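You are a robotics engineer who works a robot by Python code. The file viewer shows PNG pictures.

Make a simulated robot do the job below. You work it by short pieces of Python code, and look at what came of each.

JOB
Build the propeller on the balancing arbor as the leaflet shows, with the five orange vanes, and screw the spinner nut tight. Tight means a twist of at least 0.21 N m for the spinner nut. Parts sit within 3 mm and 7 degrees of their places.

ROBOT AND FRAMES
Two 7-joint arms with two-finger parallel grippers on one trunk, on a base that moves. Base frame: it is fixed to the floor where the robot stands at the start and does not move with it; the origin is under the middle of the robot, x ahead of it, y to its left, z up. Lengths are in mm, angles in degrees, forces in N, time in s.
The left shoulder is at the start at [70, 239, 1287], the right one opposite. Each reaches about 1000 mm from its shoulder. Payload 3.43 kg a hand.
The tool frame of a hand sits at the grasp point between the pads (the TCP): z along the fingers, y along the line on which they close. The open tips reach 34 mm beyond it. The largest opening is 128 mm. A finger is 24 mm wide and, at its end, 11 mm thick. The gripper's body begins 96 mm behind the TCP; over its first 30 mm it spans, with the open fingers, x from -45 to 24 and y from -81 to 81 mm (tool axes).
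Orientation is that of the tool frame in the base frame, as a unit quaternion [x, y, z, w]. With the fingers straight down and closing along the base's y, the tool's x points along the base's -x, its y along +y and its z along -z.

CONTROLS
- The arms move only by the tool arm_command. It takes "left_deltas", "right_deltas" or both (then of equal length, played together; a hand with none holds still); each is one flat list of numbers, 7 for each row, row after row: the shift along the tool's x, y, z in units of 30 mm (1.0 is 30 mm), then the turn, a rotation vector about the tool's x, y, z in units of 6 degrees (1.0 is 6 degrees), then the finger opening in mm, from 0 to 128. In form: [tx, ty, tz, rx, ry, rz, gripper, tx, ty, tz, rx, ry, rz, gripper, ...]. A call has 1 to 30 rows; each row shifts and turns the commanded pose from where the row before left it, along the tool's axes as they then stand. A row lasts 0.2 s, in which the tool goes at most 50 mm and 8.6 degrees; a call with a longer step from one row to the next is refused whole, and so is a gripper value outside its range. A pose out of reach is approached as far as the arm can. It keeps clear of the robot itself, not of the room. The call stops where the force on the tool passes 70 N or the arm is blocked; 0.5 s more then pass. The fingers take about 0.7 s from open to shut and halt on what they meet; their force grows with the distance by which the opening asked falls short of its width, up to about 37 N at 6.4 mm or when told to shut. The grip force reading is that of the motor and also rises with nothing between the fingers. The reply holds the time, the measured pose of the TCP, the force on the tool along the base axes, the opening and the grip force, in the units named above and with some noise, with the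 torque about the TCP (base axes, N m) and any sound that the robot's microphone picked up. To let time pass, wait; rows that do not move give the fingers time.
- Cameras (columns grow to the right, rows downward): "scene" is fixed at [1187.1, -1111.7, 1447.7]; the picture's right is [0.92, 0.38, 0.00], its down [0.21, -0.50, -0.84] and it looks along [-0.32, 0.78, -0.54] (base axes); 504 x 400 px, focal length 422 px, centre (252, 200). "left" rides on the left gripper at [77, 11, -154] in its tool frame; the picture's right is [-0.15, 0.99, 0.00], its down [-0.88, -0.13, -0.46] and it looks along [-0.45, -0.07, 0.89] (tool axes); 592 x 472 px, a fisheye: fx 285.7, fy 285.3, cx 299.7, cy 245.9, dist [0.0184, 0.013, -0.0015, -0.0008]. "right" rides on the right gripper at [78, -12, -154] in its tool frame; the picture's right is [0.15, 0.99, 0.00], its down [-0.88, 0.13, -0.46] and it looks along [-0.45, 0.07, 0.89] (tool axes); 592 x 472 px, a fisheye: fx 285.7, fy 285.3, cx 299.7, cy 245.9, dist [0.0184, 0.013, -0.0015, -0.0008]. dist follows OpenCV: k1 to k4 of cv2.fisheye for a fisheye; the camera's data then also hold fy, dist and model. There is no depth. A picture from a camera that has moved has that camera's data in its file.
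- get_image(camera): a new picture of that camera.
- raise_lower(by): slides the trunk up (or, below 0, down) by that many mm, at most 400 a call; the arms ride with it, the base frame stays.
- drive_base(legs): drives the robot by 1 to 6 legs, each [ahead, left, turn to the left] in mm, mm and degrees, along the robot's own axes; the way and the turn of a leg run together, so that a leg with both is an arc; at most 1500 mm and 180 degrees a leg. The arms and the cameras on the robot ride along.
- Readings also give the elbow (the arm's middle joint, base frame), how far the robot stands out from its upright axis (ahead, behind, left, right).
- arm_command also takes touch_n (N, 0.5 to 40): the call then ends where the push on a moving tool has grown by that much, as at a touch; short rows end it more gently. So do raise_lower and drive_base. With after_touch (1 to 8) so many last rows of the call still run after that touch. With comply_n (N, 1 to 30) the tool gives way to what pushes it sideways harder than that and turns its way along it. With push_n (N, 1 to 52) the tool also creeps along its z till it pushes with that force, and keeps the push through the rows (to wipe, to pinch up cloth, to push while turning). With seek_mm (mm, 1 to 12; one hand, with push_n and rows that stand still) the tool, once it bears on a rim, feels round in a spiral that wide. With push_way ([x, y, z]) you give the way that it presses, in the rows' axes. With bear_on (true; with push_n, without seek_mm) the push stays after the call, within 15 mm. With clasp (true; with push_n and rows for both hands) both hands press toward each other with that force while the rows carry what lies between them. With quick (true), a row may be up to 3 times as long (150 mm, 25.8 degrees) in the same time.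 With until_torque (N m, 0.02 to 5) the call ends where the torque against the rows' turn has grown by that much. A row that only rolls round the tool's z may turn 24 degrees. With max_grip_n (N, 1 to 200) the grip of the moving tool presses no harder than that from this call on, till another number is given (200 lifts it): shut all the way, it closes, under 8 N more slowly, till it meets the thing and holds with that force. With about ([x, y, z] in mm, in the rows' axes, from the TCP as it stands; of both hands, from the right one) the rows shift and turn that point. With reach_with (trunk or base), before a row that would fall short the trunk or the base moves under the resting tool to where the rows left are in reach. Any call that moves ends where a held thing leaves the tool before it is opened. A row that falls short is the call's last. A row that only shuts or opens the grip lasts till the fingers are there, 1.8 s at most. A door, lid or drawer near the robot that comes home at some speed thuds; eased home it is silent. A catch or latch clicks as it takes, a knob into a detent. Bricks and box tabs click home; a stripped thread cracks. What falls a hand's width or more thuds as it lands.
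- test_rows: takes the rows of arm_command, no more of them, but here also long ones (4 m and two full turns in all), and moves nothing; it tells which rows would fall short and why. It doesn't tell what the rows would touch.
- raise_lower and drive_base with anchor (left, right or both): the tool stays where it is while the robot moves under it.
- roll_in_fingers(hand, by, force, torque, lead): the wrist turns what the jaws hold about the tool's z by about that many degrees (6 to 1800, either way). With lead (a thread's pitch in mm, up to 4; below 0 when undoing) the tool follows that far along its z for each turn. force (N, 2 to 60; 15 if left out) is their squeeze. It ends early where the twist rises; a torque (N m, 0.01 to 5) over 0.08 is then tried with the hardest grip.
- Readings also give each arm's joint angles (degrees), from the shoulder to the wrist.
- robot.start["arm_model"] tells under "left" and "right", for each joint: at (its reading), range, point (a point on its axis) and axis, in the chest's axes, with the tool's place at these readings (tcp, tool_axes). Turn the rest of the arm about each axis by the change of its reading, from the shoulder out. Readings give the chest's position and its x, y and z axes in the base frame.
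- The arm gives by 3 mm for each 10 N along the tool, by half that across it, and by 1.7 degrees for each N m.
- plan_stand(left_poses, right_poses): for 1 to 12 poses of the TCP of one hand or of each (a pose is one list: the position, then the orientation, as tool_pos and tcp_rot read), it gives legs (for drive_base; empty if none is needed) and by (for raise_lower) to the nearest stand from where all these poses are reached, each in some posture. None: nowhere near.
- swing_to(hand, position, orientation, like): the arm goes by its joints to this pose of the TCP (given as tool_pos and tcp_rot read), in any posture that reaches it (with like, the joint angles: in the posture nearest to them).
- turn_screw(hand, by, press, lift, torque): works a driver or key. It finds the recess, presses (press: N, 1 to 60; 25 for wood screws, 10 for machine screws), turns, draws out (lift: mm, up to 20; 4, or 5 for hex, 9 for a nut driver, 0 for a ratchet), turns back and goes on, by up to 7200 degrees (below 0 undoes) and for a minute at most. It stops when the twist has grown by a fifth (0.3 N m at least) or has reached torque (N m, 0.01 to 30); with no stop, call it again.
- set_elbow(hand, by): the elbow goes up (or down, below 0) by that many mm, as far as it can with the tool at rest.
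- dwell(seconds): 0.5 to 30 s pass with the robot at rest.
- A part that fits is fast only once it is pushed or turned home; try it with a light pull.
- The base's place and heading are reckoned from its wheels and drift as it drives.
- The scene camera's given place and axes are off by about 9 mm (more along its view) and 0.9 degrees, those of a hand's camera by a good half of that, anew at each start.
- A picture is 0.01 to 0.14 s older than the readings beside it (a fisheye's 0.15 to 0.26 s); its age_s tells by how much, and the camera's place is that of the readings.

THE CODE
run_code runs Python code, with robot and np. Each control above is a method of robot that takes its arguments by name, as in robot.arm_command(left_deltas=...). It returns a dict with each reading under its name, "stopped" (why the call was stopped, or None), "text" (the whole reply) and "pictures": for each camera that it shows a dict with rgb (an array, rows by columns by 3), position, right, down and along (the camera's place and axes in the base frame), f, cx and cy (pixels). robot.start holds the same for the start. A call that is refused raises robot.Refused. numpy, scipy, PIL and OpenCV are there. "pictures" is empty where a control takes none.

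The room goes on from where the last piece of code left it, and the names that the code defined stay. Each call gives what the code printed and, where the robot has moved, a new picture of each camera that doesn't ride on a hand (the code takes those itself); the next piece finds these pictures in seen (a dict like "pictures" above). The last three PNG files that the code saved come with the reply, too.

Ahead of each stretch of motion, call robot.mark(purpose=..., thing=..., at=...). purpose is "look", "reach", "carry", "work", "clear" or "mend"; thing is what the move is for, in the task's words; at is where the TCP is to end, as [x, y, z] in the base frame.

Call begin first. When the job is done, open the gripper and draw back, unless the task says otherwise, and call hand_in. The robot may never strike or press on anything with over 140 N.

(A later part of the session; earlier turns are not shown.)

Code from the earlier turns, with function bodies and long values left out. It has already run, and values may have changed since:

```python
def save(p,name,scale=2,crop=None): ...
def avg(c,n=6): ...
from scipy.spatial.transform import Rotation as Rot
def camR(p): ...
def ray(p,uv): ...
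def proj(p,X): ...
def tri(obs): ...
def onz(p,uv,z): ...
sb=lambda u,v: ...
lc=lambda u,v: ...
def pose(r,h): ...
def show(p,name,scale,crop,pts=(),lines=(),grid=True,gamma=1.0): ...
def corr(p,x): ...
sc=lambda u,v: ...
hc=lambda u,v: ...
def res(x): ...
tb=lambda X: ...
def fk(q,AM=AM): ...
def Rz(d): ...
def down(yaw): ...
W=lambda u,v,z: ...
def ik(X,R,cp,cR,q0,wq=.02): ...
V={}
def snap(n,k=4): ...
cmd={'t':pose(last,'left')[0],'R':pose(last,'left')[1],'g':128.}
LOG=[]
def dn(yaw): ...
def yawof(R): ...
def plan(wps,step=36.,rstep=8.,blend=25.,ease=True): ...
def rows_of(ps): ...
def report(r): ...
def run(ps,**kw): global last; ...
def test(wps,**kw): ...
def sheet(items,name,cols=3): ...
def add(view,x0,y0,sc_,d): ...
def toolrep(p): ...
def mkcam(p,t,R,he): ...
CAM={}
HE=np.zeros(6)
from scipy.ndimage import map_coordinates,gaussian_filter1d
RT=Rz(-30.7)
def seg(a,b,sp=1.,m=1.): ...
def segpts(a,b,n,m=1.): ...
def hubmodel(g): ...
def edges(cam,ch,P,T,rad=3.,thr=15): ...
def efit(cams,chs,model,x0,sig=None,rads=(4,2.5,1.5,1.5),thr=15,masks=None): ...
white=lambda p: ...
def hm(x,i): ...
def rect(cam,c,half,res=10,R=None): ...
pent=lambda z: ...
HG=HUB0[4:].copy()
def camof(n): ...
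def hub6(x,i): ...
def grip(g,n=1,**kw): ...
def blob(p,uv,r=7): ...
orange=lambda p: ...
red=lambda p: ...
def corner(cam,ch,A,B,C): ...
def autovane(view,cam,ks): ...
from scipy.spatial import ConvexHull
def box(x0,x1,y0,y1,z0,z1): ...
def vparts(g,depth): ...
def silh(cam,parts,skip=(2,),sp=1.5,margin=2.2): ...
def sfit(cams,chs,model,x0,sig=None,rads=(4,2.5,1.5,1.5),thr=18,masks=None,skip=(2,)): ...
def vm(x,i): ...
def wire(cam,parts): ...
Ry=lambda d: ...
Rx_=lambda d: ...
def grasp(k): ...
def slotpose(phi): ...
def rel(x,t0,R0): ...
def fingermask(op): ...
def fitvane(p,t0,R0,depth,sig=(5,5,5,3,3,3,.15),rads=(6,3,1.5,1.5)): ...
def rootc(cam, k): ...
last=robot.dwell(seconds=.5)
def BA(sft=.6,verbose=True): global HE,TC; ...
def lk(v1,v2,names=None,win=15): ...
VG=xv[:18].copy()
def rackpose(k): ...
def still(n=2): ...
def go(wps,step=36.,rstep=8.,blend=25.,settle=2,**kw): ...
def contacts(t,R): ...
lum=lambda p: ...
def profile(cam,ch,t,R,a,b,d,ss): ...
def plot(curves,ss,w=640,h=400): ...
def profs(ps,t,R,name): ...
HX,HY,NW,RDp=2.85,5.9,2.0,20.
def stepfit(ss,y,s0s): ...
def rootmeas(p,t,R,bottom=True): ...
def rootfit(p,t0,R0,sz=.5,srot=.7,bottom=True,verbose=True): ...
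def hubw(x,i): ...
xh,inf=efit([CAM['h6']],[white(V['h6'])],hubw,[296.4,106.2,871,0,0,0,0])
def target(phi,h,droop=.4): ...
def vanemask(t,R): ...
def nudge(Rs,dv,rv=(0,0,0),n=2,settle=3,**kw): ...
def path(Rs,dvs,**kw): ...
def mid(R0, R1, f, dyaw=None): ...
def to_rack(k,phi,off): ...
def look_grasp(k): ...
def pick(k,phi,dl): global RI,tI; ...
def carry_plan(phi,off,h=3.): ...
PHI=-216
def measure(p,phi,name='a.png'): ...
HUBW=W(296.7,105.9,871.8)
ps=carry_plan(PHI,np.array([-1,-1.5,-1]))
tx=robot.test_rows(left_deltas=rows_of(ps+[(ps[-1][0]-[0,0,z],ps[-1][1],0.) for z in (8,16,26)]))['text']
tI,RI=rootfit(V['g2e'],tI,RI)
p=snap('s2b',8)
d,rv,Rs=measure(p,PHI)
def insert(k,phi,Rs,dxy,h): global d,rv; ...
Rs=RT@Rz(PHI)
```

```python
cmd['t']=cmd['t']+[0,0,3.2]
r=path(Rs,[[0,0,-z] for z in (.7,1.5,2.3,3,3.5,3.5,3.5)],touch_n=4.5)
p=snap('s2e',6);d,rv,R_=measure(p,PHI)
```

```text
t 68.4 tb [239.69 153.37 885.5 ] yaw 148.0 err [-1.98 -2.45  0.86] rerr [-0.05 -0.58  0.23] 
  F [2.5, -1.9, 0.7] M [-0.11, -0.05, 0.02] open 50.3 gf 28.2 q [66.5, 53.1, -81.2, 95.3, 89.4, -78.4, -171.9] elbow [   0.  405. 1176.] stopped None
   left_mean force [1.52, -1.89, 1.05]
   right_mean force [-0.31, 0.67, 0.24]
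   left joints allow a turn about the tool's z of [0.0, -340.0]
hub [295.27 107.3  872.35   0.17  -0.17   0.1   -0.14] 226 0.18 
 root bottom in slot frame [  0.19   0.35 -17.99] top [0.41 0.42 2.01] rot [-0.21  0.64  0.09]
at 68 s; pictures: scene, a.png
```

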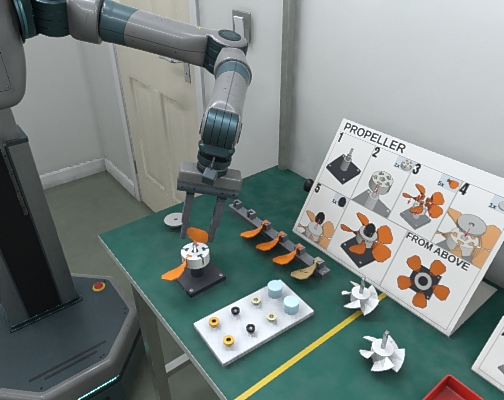

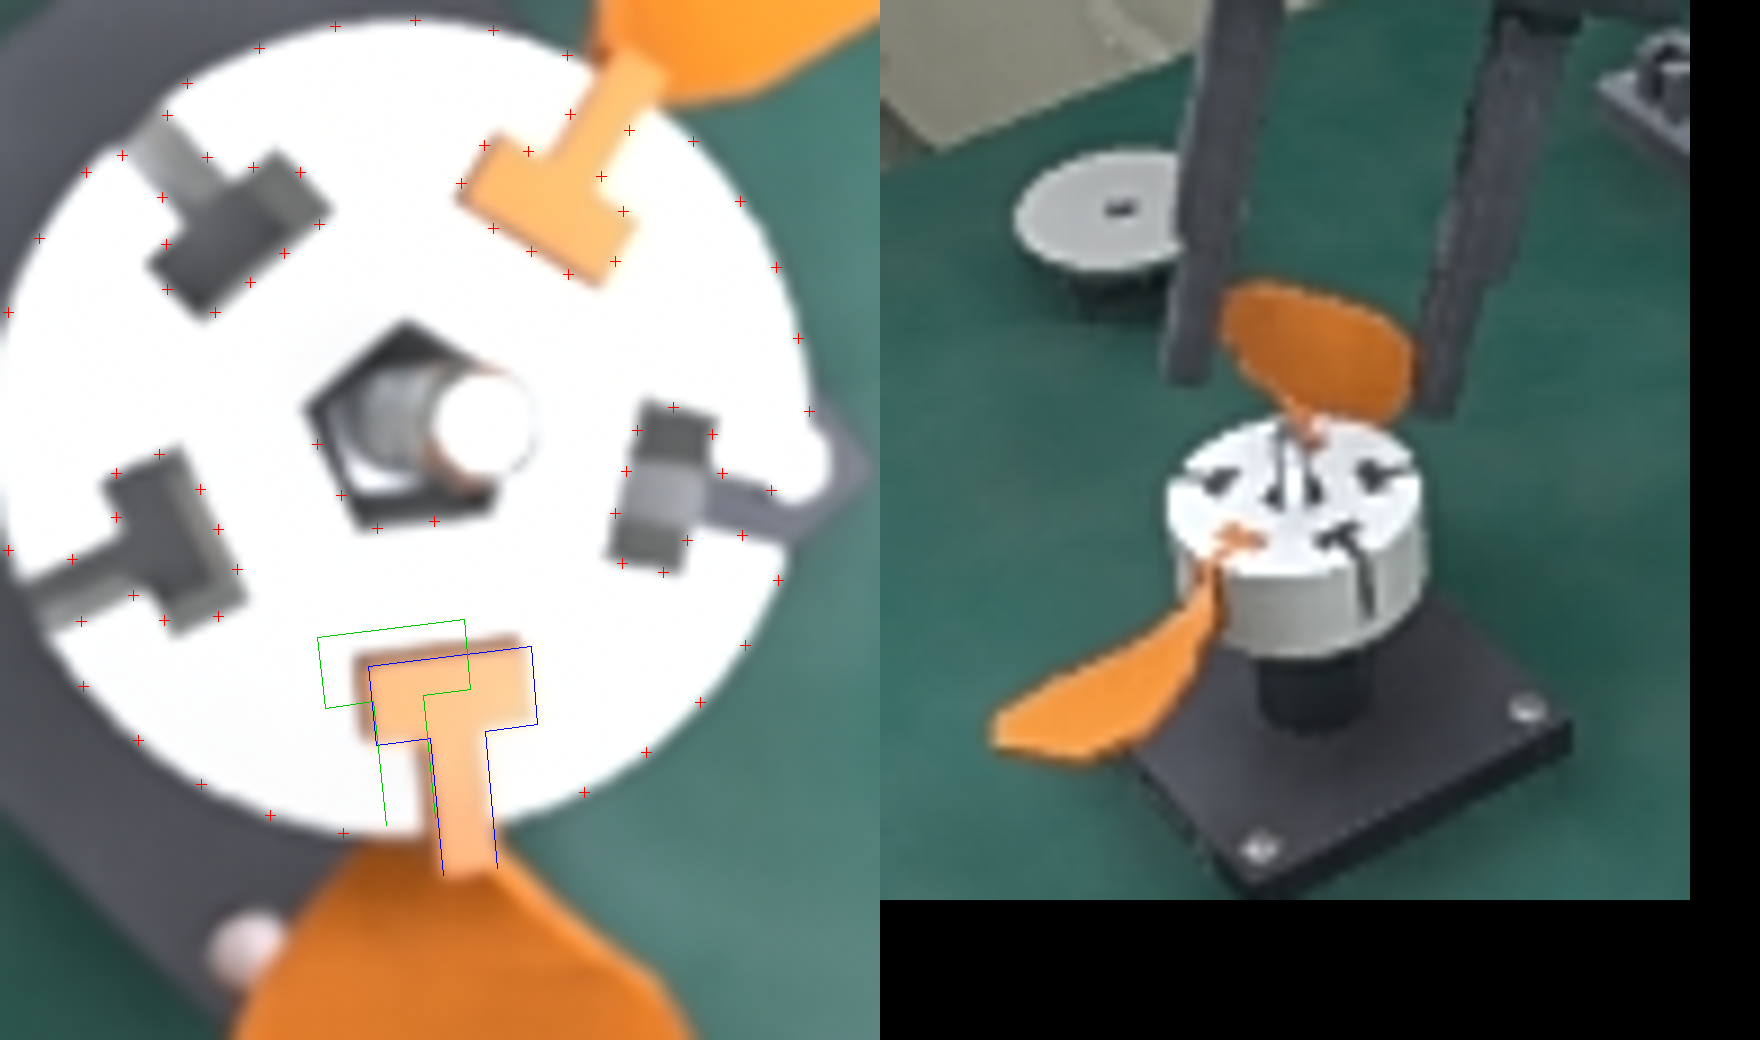

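```python
r=path(Rs,[[-.6,-.25,-z] for z in (.5,1.2,1.9,1.9,1.9)],touch_n=4.5)
p=snap('s2f',6);d,rv,R_=measure(p,PHI)
```

```text
t 69.6 tb [238.61 152.84 882.9 ] yaw 148.0 err [-3.65 -1.9   0.16] rerr [-0.05 -0.58  0.23] 
  F [0.8, -0.5, 2.0] M [-0.05, -0.05, 0.05] open 50.3 gf 29.6 q [68.3, 53.1, -84.3, 95.0, 90.3, -76.8, -172.0] elbow [   6.  404. 1182.] stopped None
   left_mean force [0.37, -0.66, 1.64]
   right_mean force [0.08, 0.73, 0.17]
   left joints allow a turn about the tool's z of [0.0, -340.0]
hub [294.5  106.37 871.61   0.06  -0.65  -0.29  -0.1 ] 226 0.15 
 root bottom in slot frame [  0.3    0.02 -20.25] top [ 0.33  0.16 -0.25] rot [-0.42  0.06  0.22]
at 70 s; pictures: scene, a.png
```

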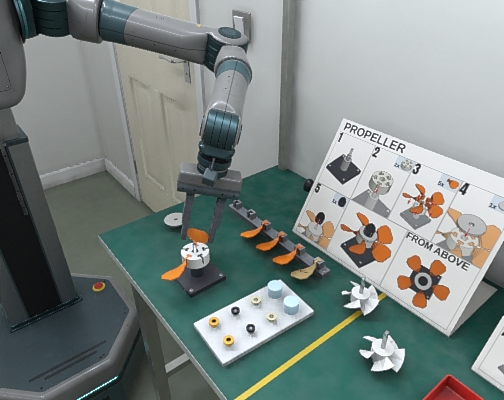

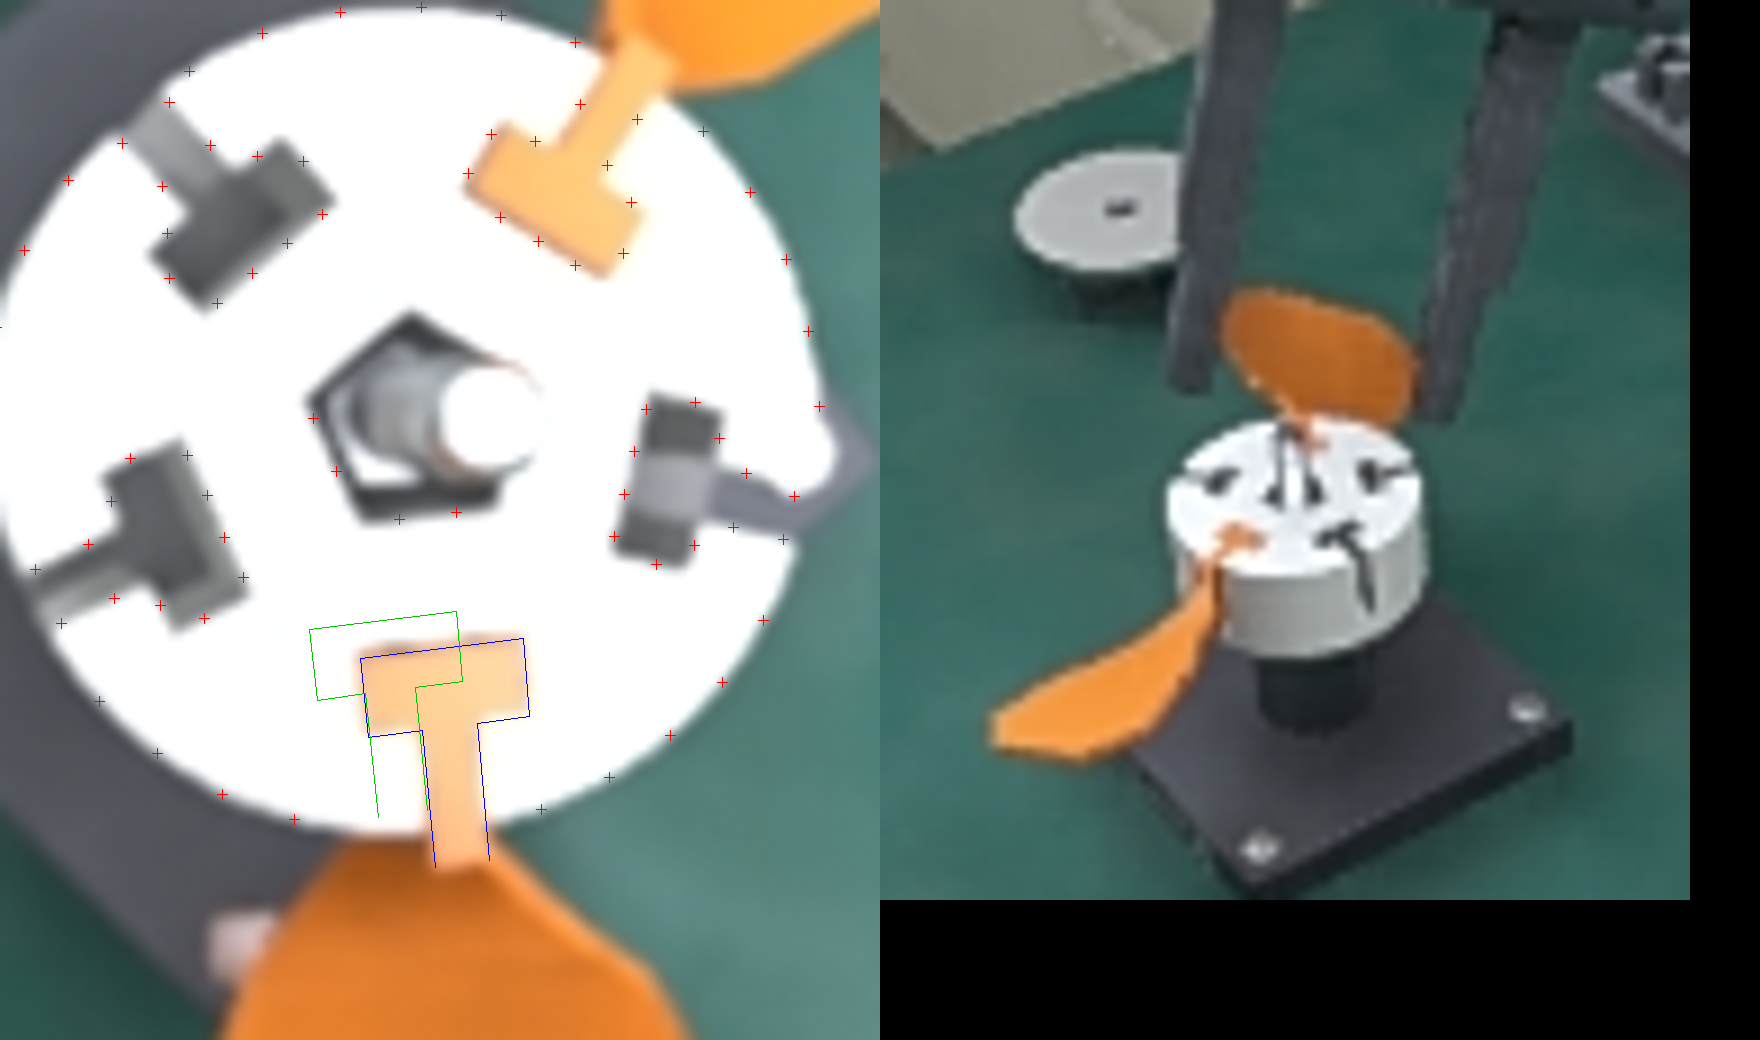

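```python
def to_rack(k,phi,off):
    t0,R0=cmd['t'].copy(),cmd['R'].copy()
    robot.mark(purpose='clear',thing='orange vane',at=(t0-60*R0[:,2]).tolist())
    grip(60)
    snap('rel%d'%(k-1),3)
    t,R=grasp(k);robot.mark(purpose='reach',thing='orange vane',at=t.tolist());t=t-off
    a=t0-62*R0[:,2];b=t-75*R[:,2];dy=-90-phi
    wps=[(t0-30*R0[:,2],R0,60),(a,R0,60)]+[(a*(1-f)+b*f+[0,0,16],mid(R0,R,f,dy),60) for f in (.33,.66)]+[(b,R,60),(t-30*R[:,2],R,60)]
    ps=plan(wps,step=32,rstep=8.3,blend=14)+[(t-h*R[:,2],R,60.) for h in (22,18)]
    r=run(ps);e=pose(r,'left')[0]-cmd['t']-off
    if r['stopped'] or np.linalg.norm(e)>4: print('CHECK');return
    t=t-.6*e
    r=run([(t-h*R[:,2],R,60.) for h in (13,8,4,1,0,0,0)],touch_n=4)
    return look_grasp(k)
dl=to_rack(3,PHI,np.array([-1.2,-1.5,-.3]))
```

```text
t 70.2 tb [240.14 154.57 882.  ] yaw 148.1 err [-1.45 -1.2  -0.74] rerr [ 0.55 -0.28  0.2 ] 
  F [0.1, 1.7, -1.5] M [0.0, 0.0, 0.0] open 60.0 gf 0.1 q [68.4, 52.8, -84.4, 94.5, 90.5, -77.3, -172.1] elbow [   5.  406. 1182.] stopped None
   left_mean force [0.32, 0.07, 0.54]
   right_mean force [0.32, 0.16, -0.1]
   left joints allow a turn about the tool's z of [0.0, -340.0]
t 75.1 tb [256.71 273.37 861.5 ] yaw -86.9 err [ 0.89 -1.68 -0.27] rerr [ 0.27  0.07 -0.19] 
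  F [-0.2, -0.1, -0.5] M [0.01, 0.02, 0.0] open 60.0 gf 0.0 q [50.5, 63.8, -68.5, 104.9, 57.8, -69.4, -43.5] elbow [ -84.  455. 1159.] stopped None
   left joints allow a turn about the tool's z of [130.0, -310.0]
t 76.7 tb [258.09 271.63 844.8 ] yaw -86.9 err [-2.06 -1.85  0.34] rerr [ 0.27  0.07 -0.19] 
  F [0.9, 0.2, -0.3] M [-0.02, -0.04, -0.02] open 60.0 gf 0.1 q [50.7, 62.9, -70.7, 103.0, 57.1, -67.2, -43.5] elbow [ -80.  452. 1151.] stopped None
   left_mean force [-0.11, 0.38, 0.24]
   right_mean force [-0.2, -0.02, 0.1]
   left joints allow a turn about the tool's z of [130.0, -310.0]
[ 0.86 -0.57 -1.12  0.03  0.01  0.07  0.06] 194 0.08711822308397704
l2,u2,l3,u3 in tool [[12.6, -22.5, 33.4], [9.5, 26.9, 20.8], [-5.5, -25.1, 30.6], [-8.8, 27.2, 23.5]]
shift wanted (tool) [0.35 1.05 2.02] rot [-0.21 -0.11 -0.33]
at 77 s; pictures: scene, a.png
```

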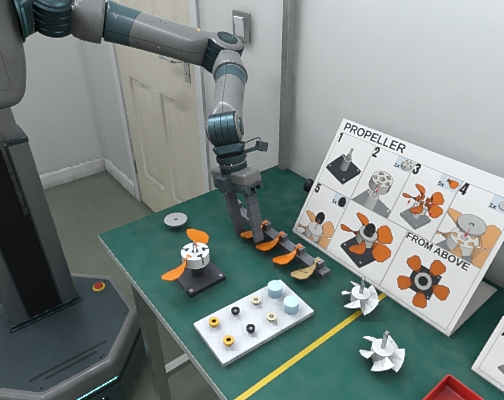

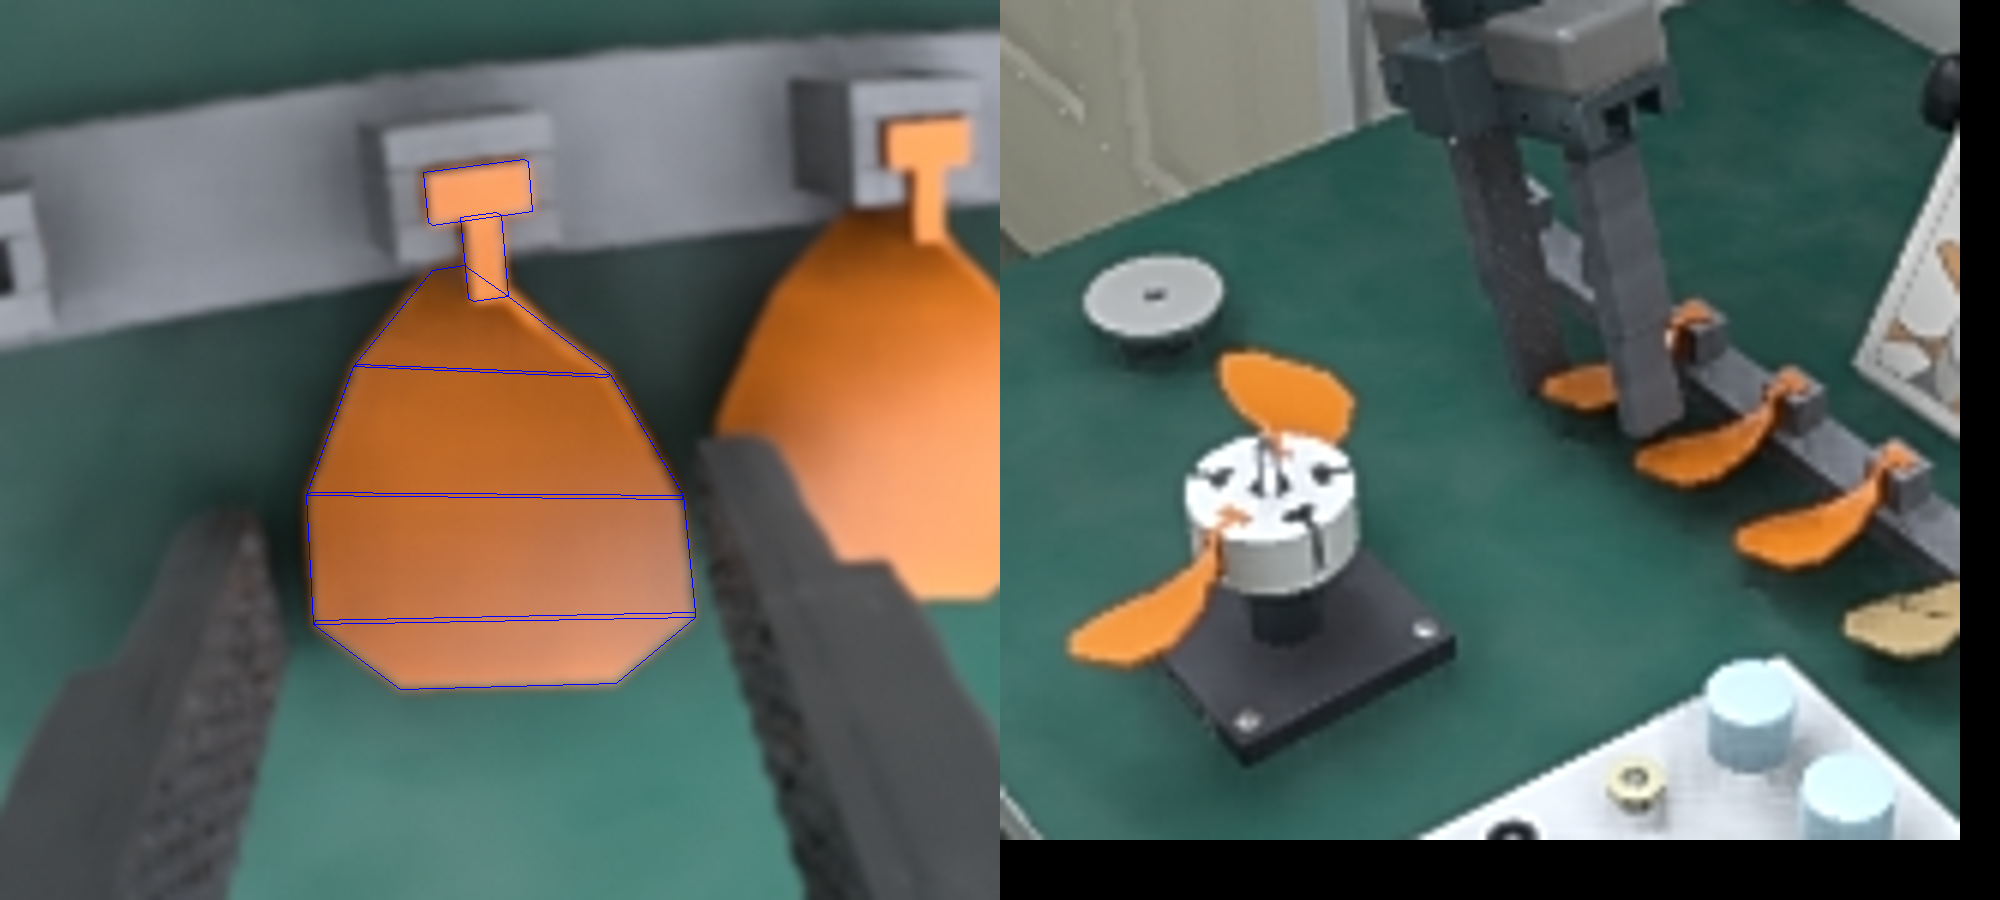

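```python
def sethub(phi):
    global HUBW
    HUBW=W(296.15,106.45,871.9)+RT@Rz(phi)@[.94,.49,0]
def offs(n): return np.mean([pose(r_,'left')[0]-c_['t'] for c_,r_ in LOG[-n:]],0)
def carry(k,phi):
    global d,rv,Rs
    sethub(phi);off=offs(5);print('off',off)
    ps=carry_plan(phi,off,2.5)
    tx=robot.test_rows(left_deltas=rows_of(ps[::2]+[(ps[-1][0]-[0,0,z],ps[-1][1],0.) for z in (0,12,26)]))['text'];print(len(ps),tx)
    if not tx.startswith('every'): return
    r=run(ps)
    p=snap('s%da'%k,8);rootfit(p,tI,RI,.3,.3,bottom=False);d,rv,_=measure(p,phi,'b.png');Rs=RT@Rz(phi)
PHI=72
pick(3,PHI,[.2,.6,1.])
if not last['stopped'] and 48<last['left_opening']<52 and np.linalg.norm(tI-[52.7,6.6,14.4])<3: carry(3,PHI)
```

```text
t 77.7 tb [258.42 272.06 843.6 ] yaw -86.8 err [-2.42 -1.44 -0.07] rerr [ 0.12 -0.16 -0.14] 
  F [-0.4, -1.5, -0.4] M [-0.06, 0.03, -0.01] open 50.6 gf 28.5 q [50.5, 62.9, -70.7, 102.9, 56.9, -66.8, -43.4] elbow [ -81.  448. 1154.] stopped None
   left_mean force [-0.7, -1.73, -0.03]
   right_mean force [-0.1, -0.27, 0.27]
   left joints allow a turn about the tool's z of [130.0, -310.0]
[-0.59 -0.32 -0.   -0.01 -0.76 -1.68  0.09]
t 79.8 tb [259.45 273.84 870.3 ] yaw -86.8 err [-0.62 -0.44 -1.37] rerr [ 0.12 -0.16 -0.14] 
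  F [0.0, -0.9, -0.3] M [0.0, -0.01, 0.03] open 50.6 gf 27.6 q [52.4, 64.1, -69.6, 104.9, 58.7, -69.5, -43.7] elbow [ -83.  457. 1166.] stopped None
   left joints allow a turn about the tool's z of [130.0, -310.0]
rootfit [-0.13 -0.07  0.18  0.34 -0.29 -0.16 -0.17] res px [ 0.07 -0.28 -0.21  0.28  0.25 -0.34 -0.16  0.18]
rootfit [-0.17 -0.15  0.5   0.44 -0.21 -0.15 -0.22] res px [ 0.07 -0.26 -0.2   0.26  0.25 -0.4  -0.17  0.15]
[52.81  7.95 14.82] [52.75  2.66 34.11]
off [-1.13 -1.32 -0.42]
29 every row is in reach
t 85.6 tb [325.55 173.88 905.2 ] yaw 77.4 err [-0.38 -2.36 -1.27] rerr [ 0.19 -0.13 -0.14] 
  F [-0.7, -0.5, -0.3] M [-0.02, -0.02, 0.0] open 50.6 gf 28.4 q [69.9, 36.8, -76.0, 69.8, 79.8, -100.3, 109.8] elbow [  80.  313. 1171.] stopped None
   left_mean force [0.06, 0.29, -0.1]
   right_mean force [0.06, -0.19, -0.03]
   left joints allow a turn about the tool's z of [280.0, -60.0]
rootfit [ 0.62 -0.09 -0.16 -0.2   0.59  0.51 -0.08] res px [-0.13 -0.19 -0.24 -0.07  0.58]
hub [296.18 107.23 871.1    0.14  -0.57   1.15  -0.04] 226 0.19 
 root bottom in slot frame [-0.09 -0.91  3.46] top [-0.34 -0.6  23.46] rot [-0.9  -0.74 -0.11]
at 86 s; pictures: scene, a.png, b.png
```

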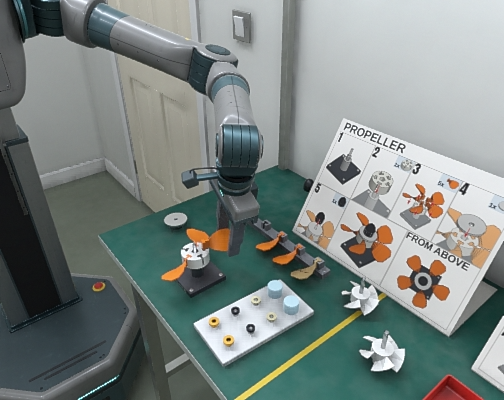

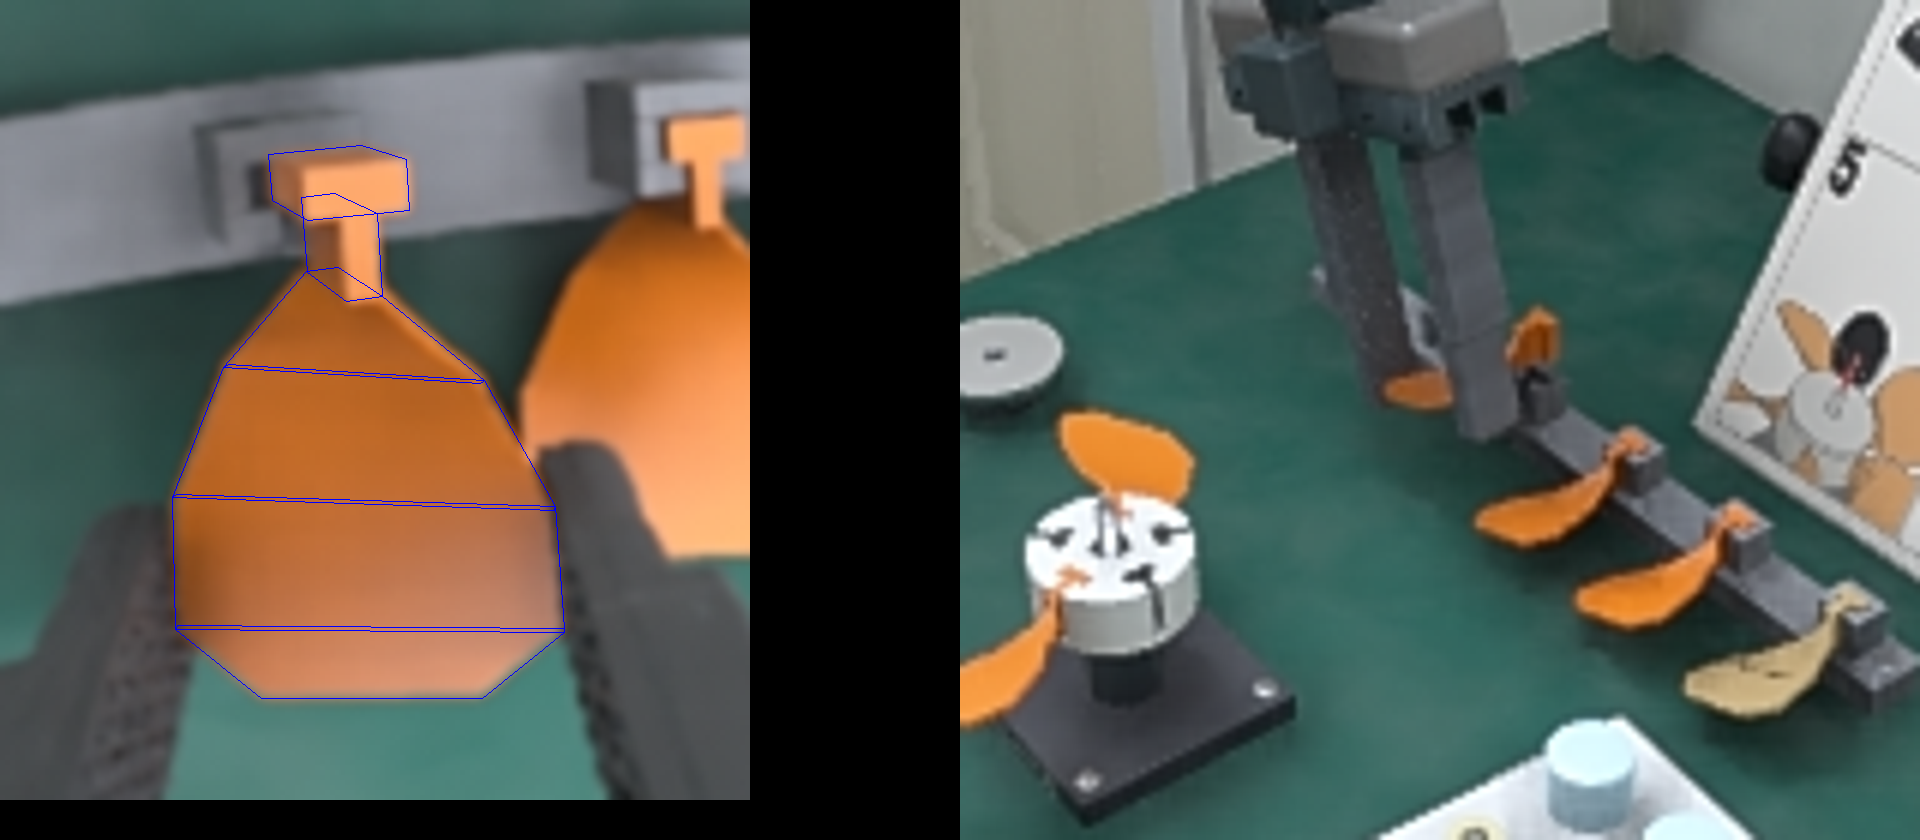

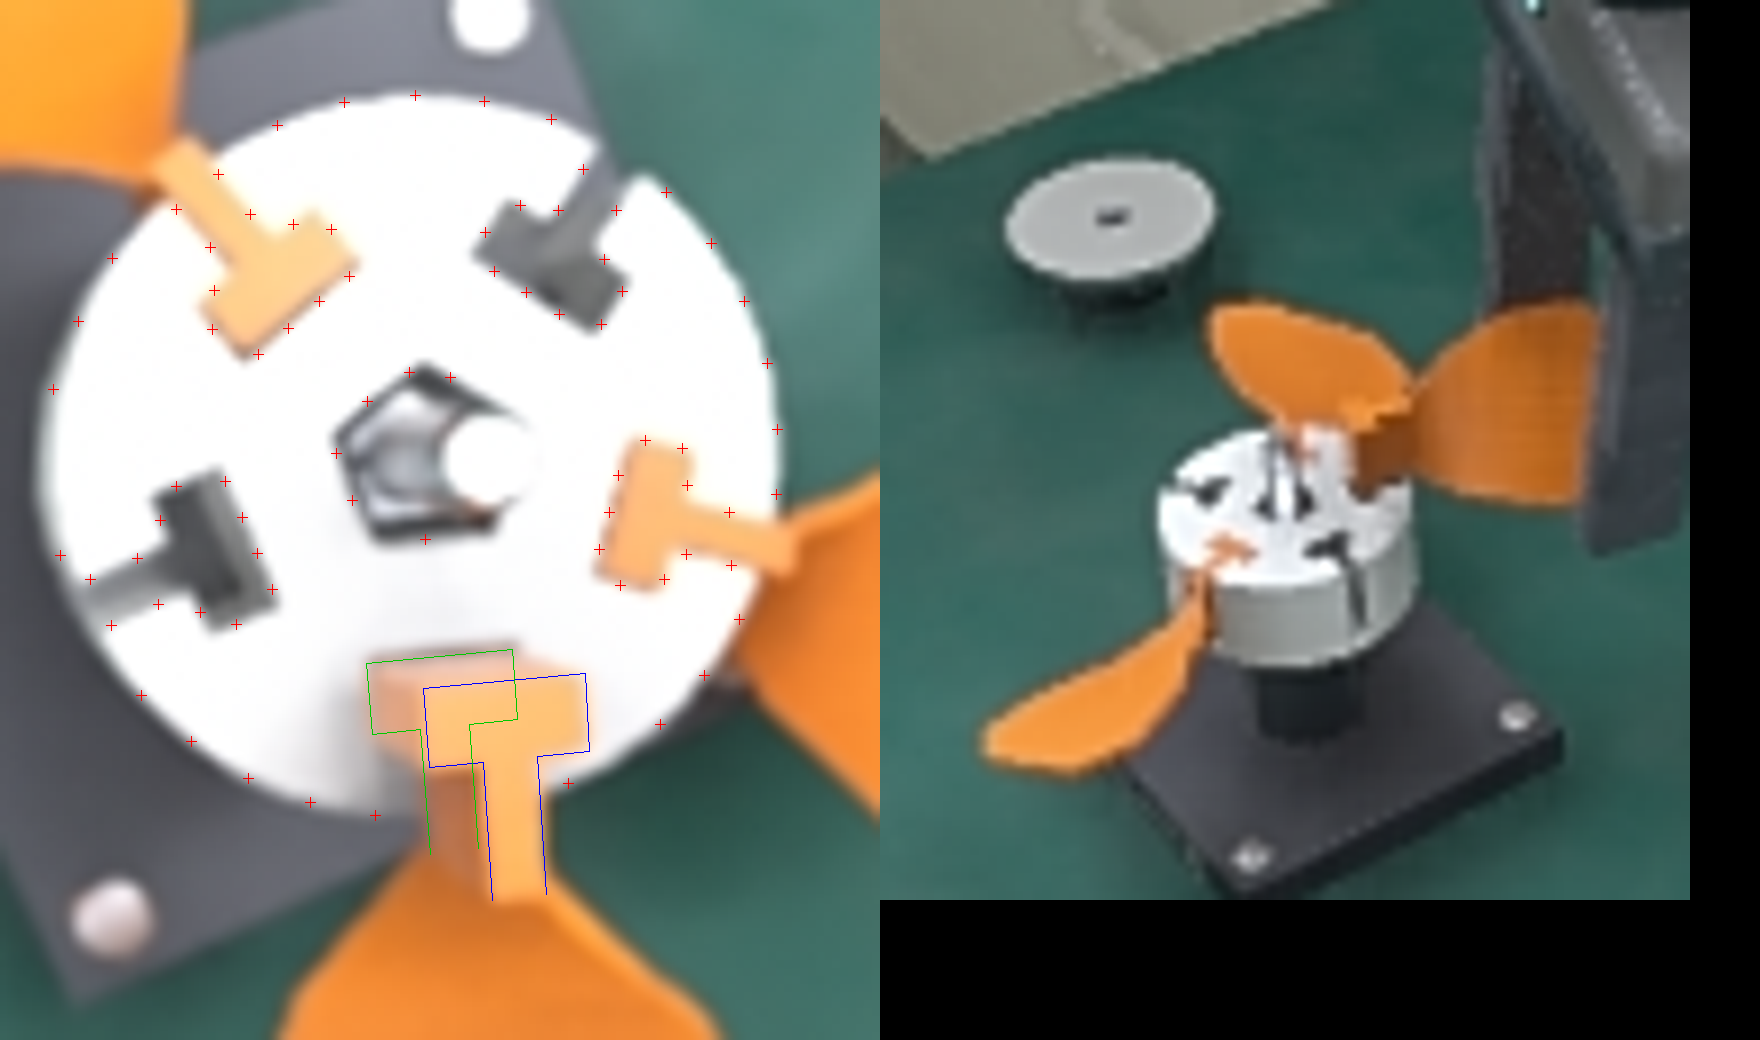

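```python
def measure(p,phi,name='a.png',st=.02):
    tt,RR=toolrep(p);c=mkcam(p,tt,RR,HE);vmk=vanemask(tI,RI);Or=orange(p)
    Hs=ConvexHull(proj(c,[HUBW+[5*np.cos(a),5*np.sin(a),z] for a in np.arange(0,6.28,.5) for z in (-3,22)]))
    def mk(e,n):
        q=e-2.5*n-.5
        return vmk(e,n)&((e@Hs.equations[:,:2].T+Hs.equations[:,2]).max(1)>1)&(map_coordinates(Or,[q[:,1],q[:,0]],order=1)<35)
    fl=np.concatenate([np.r_[np.ones(34)*((72*k)%360 in [f%360 for f in FILLED]),np.zeros(22)] for k in range(5)])
    def m(x,i):
        P,T,b=hubw(x,i);return P,T,b+x[7]*fl
    x,inf=efit([c],[white(p)],m,[*xh[:4],0,0,-.1,0],sig=[3,3,.3,2,st,st,.3,.5],masks=[mk],rads=(5,3,2,1.5))
    R=RT@Rot.from_rotvec(np.radians([x[4],x[5],0])).as_matrix()@Rz(phi+x[3]);so=W(*x[:3])+R@[(HG[1]+HG[2])/2,0,0]
    d=R.T@(tt+RR@(tI+RI@[0,0,-20])-so);rv=np.degrees(Rot.from_matrix(R.T@RR@RI).as_rotvec())
    print('hub',x,inf['n'],'%.2f'%inf['rms'],'\n root bottom in slot frame',d,'top',R.T@(tt+RR@tI-so),'rot',rv)
    u=proj(c,so)[0];cr=(u[0]-55,u[1]-85,u[0]+55,u[1]+45);us=proj(CAM['S'],HUBW)[0]
    sheet([(p,8,cr,inf['E'][0][0][inf['E'][0][2]][::3],[(proj(TC,tI+np.array([(13,-NW,z),(HX,-NW,z),(HX,-HY,z),(-HX,-HY,z),(-HX,HY,z),(HX,HY,z),(HX,NW,z),(13,NW,z)])@RI.T),k) for z,k in ((0,1),(-20,3))]),(p['S'],9,(us[0]-45,us[1]-55,us[0]+45,us[1]+45))],name,2)
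    return d,rv,R
FILLED=[-72,144]
def bladecheck(vs):
    for v in vs:
        p_=V[v]
        def m(x,i):
            t,R=rel(x,tI,RI);return [t+P@R.T for P in vparts(VG,20)],x[6]
        x,inf=sfit([TC],[orange(p_)],m,np.zeros(7),sig=(3,3,.02,.02,.02,3,.5),rads=(3,1.5),masks=[fingermask(p_['open'])],skip=(0,1,2));print(v,x)
bladecheck(['g3e','s3a'])
d,rv,_=measure(V['s3a'],PHI);d0=d.copy()
r=nudge(Rs,[-d[0],-d[1],-(d[2]-1)],n=1,settle=2)
p=snap('s3b',8);d,rv,_=measure(p,PHI)
```

```text
g3e [ 0.   -0.39 -0.   -0.   -0.    0.43 -0.2 ]
s3a [-0.04 -0.58 -0.   -0.01 -0.    0.74 -0.11]
hub [296.18 107.21 871.36   0.05  -0.     0.     0.01  -0.17] 226 0.17 
 root bottom in slot frame [-0.01 -0.93  2.9 ] top [ 0.05 -0.94 22.9 ] rot [ 0.02  0.16 -0.03]
t 86.3 tb [324.65 174.04 903.6 ] yaw 77.4 err [-0.47 -2.47 -0.98] rerr [ 0.19 -0.13 -0.14] 
  F [-0.2, 0.7, 0.1] M [-0.02, -0.02, 0.01] open 50.6 gf 28.2 q [69.7, 36.8, -76.0, 70.0, 79.8, -100.1, 109.9] elbow [  83.  316. 1170.] stopped None
   left_mean force [-0.06, -0.52, -0.2]
   right_mean force [-0.23, -0.25, -0.22]
   left joints allow a turn about the tool's z of [280.0, -60.0]
hub [295.62 107.33 871.22   0.03  -0.     0.    -0.07  -0.17] 232 0.20 
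 root bottom in slot frame [-0.51 -0.18  0.96] top [-0.44 -0.2  20.96] rot [ 0.06  0.2  -0.04]
at 86 s; pictures: scene, a.png
```

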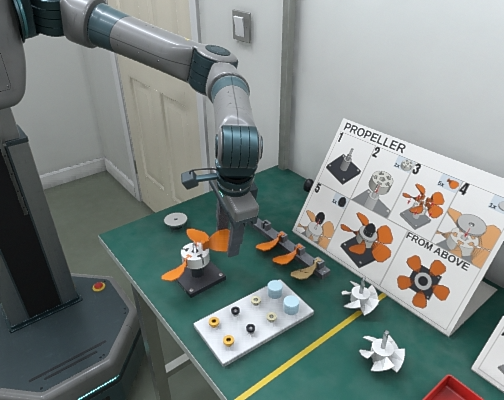

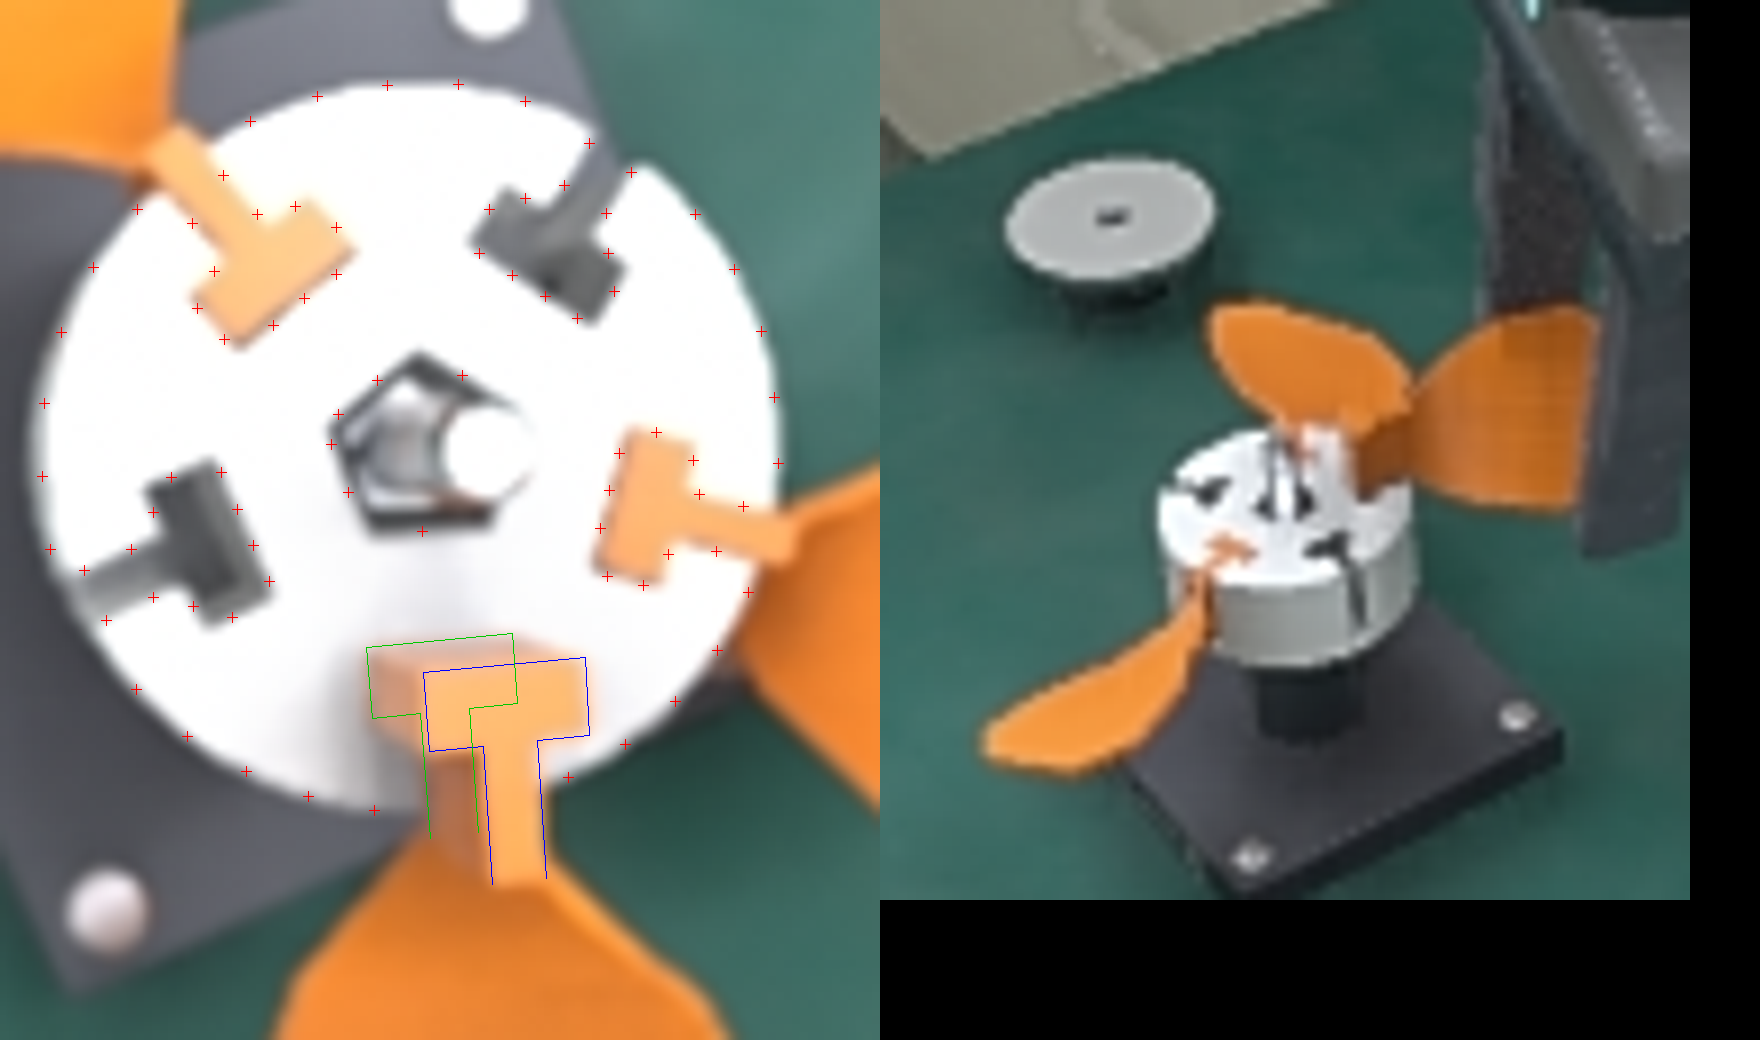

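```python
def insert(k,phi,Rs,dxy,h):
    global d,rv
    zs=np.linspace(0,h+3,6)[1:]
    r=path(Rs,[[*dxy,-.2]]+[[*dxy,-z] for z in zs],touch_n=2.5)
    p=snap('s%dc'%k,6);d,rv,R_=measure(p,phi)
    if r['stopped'] or r['left_force'][2]>1.6 or d[2]>-1.9 or abs(d[:2]).max()>1.0: print('NOT IN?');return False
    return home(k,phi,Rs)
def home(k,phi,Rs):
    global d,rv
    rem=20+d[2]+.2
    zs=np.r_[np.linspace(0,rem-2,7)[1:],rem-.8,rem,rem,rem]
    r=path(Rs,[[-.5*d[0],-.5*d[1],-z] for z in zs],touch_n=4.5)
    p=snap('s%dd'%k,6);d,rv,R_=measure(p,phi,st=1)
    return True
insert(3,PHI,Rs,[.35,.25],1.0)
```

```text
t 88.1 tb [323.54 173.15 900.9 ] yaw 77.4 err [-1.97 -3.09  0.32] rerr [ 0.19 -0.13 -0.14] 
  F [0.5, 0.2, -0.3] M [-0.01, 0.0, -0.01] open 50.4 gf 27.6 q [69.4, 36.8, -76.0, 69.8, 79.5, -99.8, 109.8] elbow [  81.  312. 1166.] stopped None
   left joints allow a turn about the tool's z of [280.0, -60.0]
hub [296.14 106.36 871.4    0.06  -0.     0.    -0.11  -0.17] 232 0.17 
 root bottom in slot frame [ 0.04  0.28 -3.09] top [ 0.06  0.27 16.91] rot [ 0.04  0.08 -0.05]
t 90.2 tb [323.94 173.85 884.  ] yaw 77.4 err [-1.35 -2.57  0.53] rerr [ 0.09 -0.18 -0.13] 
  F [0.3, 0.0, 1.3] M [-0.01, 0.05, 0.0] open 50.4 gf 27.8 q [69.0, 36.3, -77.7, 68.3, 79.8, -97.7, 109.1] elbow [  84.  310. 1159.] stopped None
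   left_mean force [0.36, -0.23, 0.6]
   right_mean force [-0.63, -0.07, 0.29]
   left joints allow a turn about the tool's z of [280.0, -60.0]
hub [295.62 106.47 871.63  -0.09  -0.22   0.47  -0.07  -0.17] 231 0.16 
 root bottom in slot frame [  0.18  -0.22 -19.75] top [ 0.11 -0.09  0.25] rot [-0.36 -0.19  0.11]
at 90 s; pictures: scene, a.png
```

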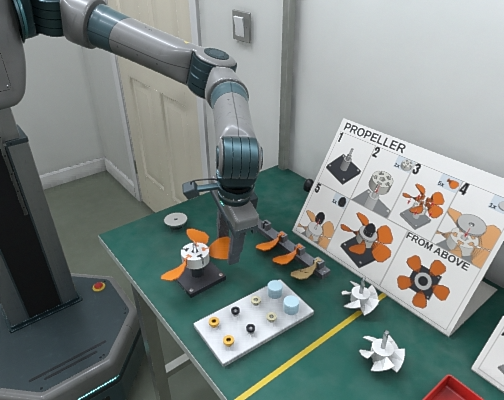

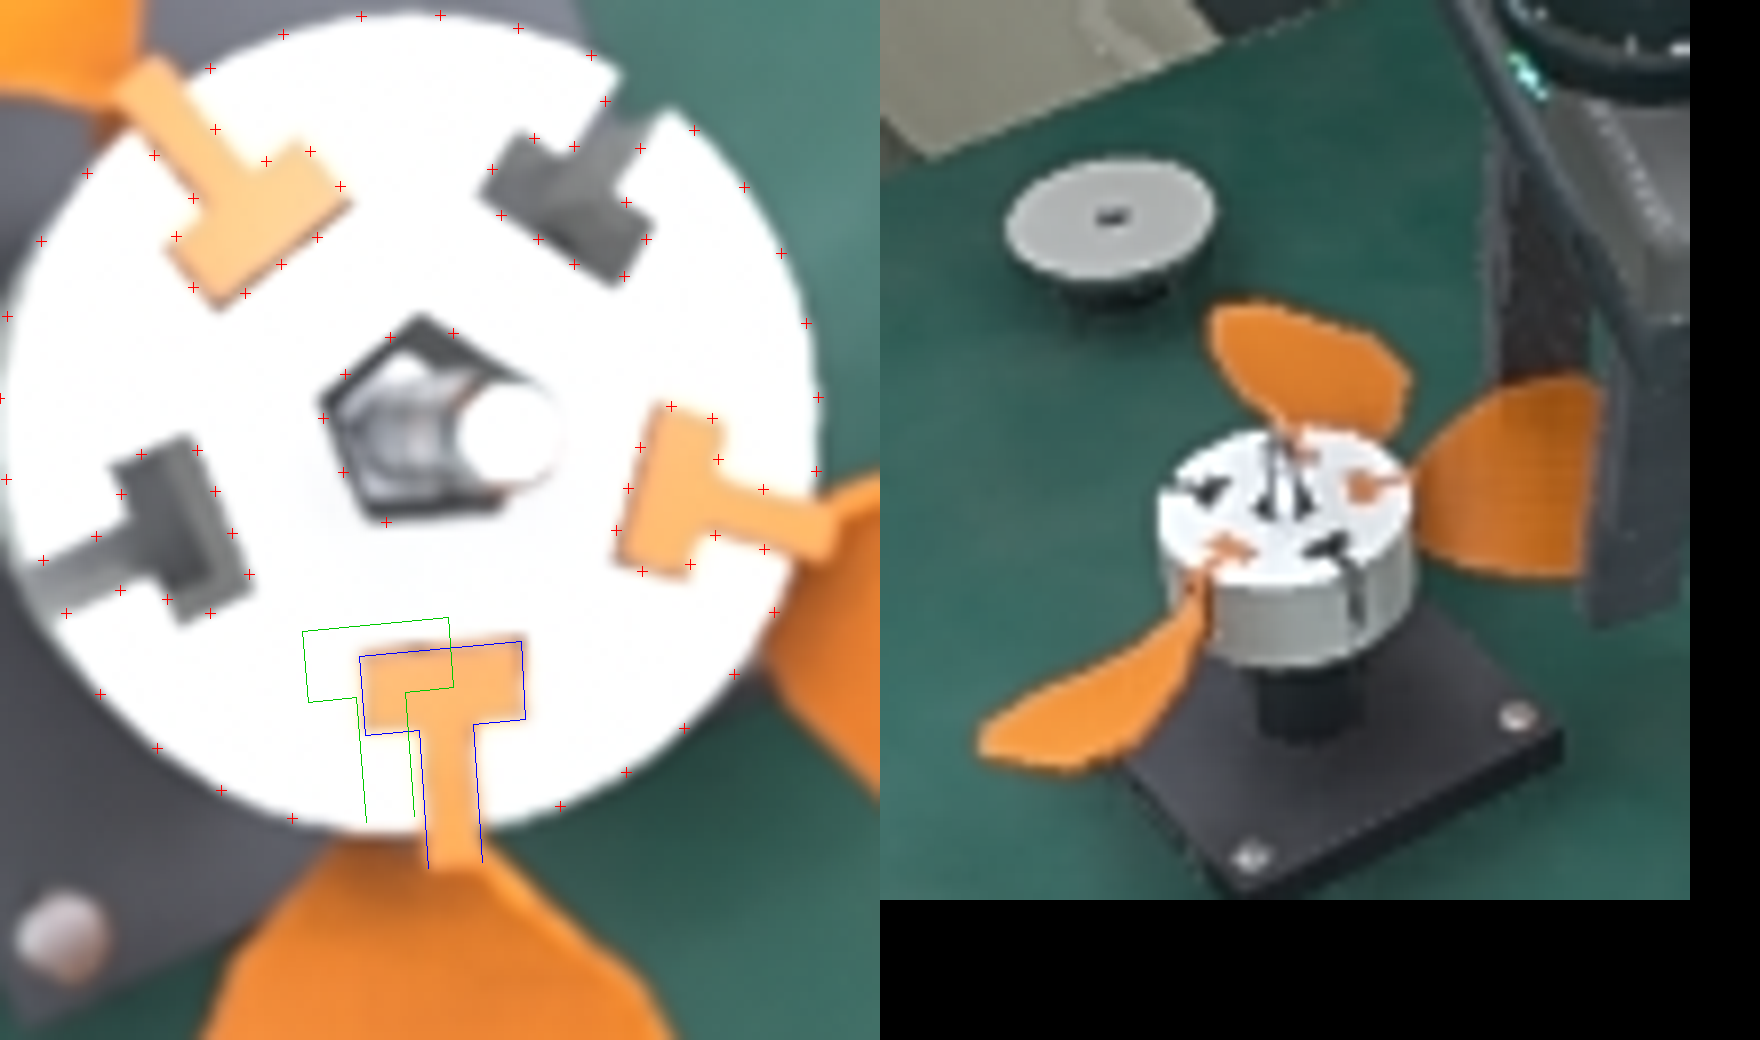

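```python
FILLED.append(72)
dl=to_rack(4,PHI,np.array([-1.2,-1.6,.3]))
```

```text
t 90.8 tb [324.08 173.82 882.1 ] yaw 77.3 err [-1.25 -2.67 -1.37] rerr [ 0.04 -0.07 -0.12] 
  F [-0.5, 0.0, 0.5] M [0.02, -0.02, 0.01] open 60.4 gf 0.0 q [68.9, 36.2, -77.7, 68.1, 79.8, -97.7, 109.0] elbow [  84.  310. 1159.] stopped None
   left_mean force [0.05, 0.27, 0.61]
   right_mean force [0.07, 0.02, 0.03]
   left joints allow a turn about the tool's z of [280.0, -60.0]
t 96.6 tb [314.99 271.58 860.9 ] yaw -86.9 err [-1.21 -2.34 -0.27] rerr [ 0.31 -0.04 -0.12] 
  F [0.3, 0.4, 0.0] M [0.0, 0.02, 0.0] open 60.4 gf 0.1 q [71.6, 58.7, -93.9, 93.5, 66.0, -60.0, -43.9] elbow [ -23.  432. 1202.] stopped None
   left joints allow a turn about the tool's z of [130.0, -220.0]
t 98.2 tb [320.92 272.77 844.4 ] yaw -86.8 err [-0.01 -2.64  0.18] rerr [ 0.3  -0.03 -0.02] 
  F [-0.2, 0.0, 0.0] M [0.03, 0.04, 0.03] open 60.3 gf 0.3 q [70.2, 57.4, -93.9, 91.0, 65.6, -58.4, -44.5] elbow [ -17.  430. 1195.] stopped None
   left_mean force [-0.64, 0.44, 0.95]
   right_mean force [-0.28, -0.2, 0.11]
   left joints allow a turn about the tool's z of [130.0, -340.0]
[-0.37  0.43 -0.11  0.01  0.02 -0.03 -0.04] 210 0.084593866502117
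l2,u2,l3,u3 in tool [[12.2, -23.7, 31.8], [8.9, 25.6, 19.3], [-5.8, -26.4, 29.0], [-9.4, 25.8, 21.9]]
shift wanted (tool) [-0.13 -0.3   0.44] rot [-0.14 -0.23 -0.06]
at 98 s; pictures: scene, a.png
```

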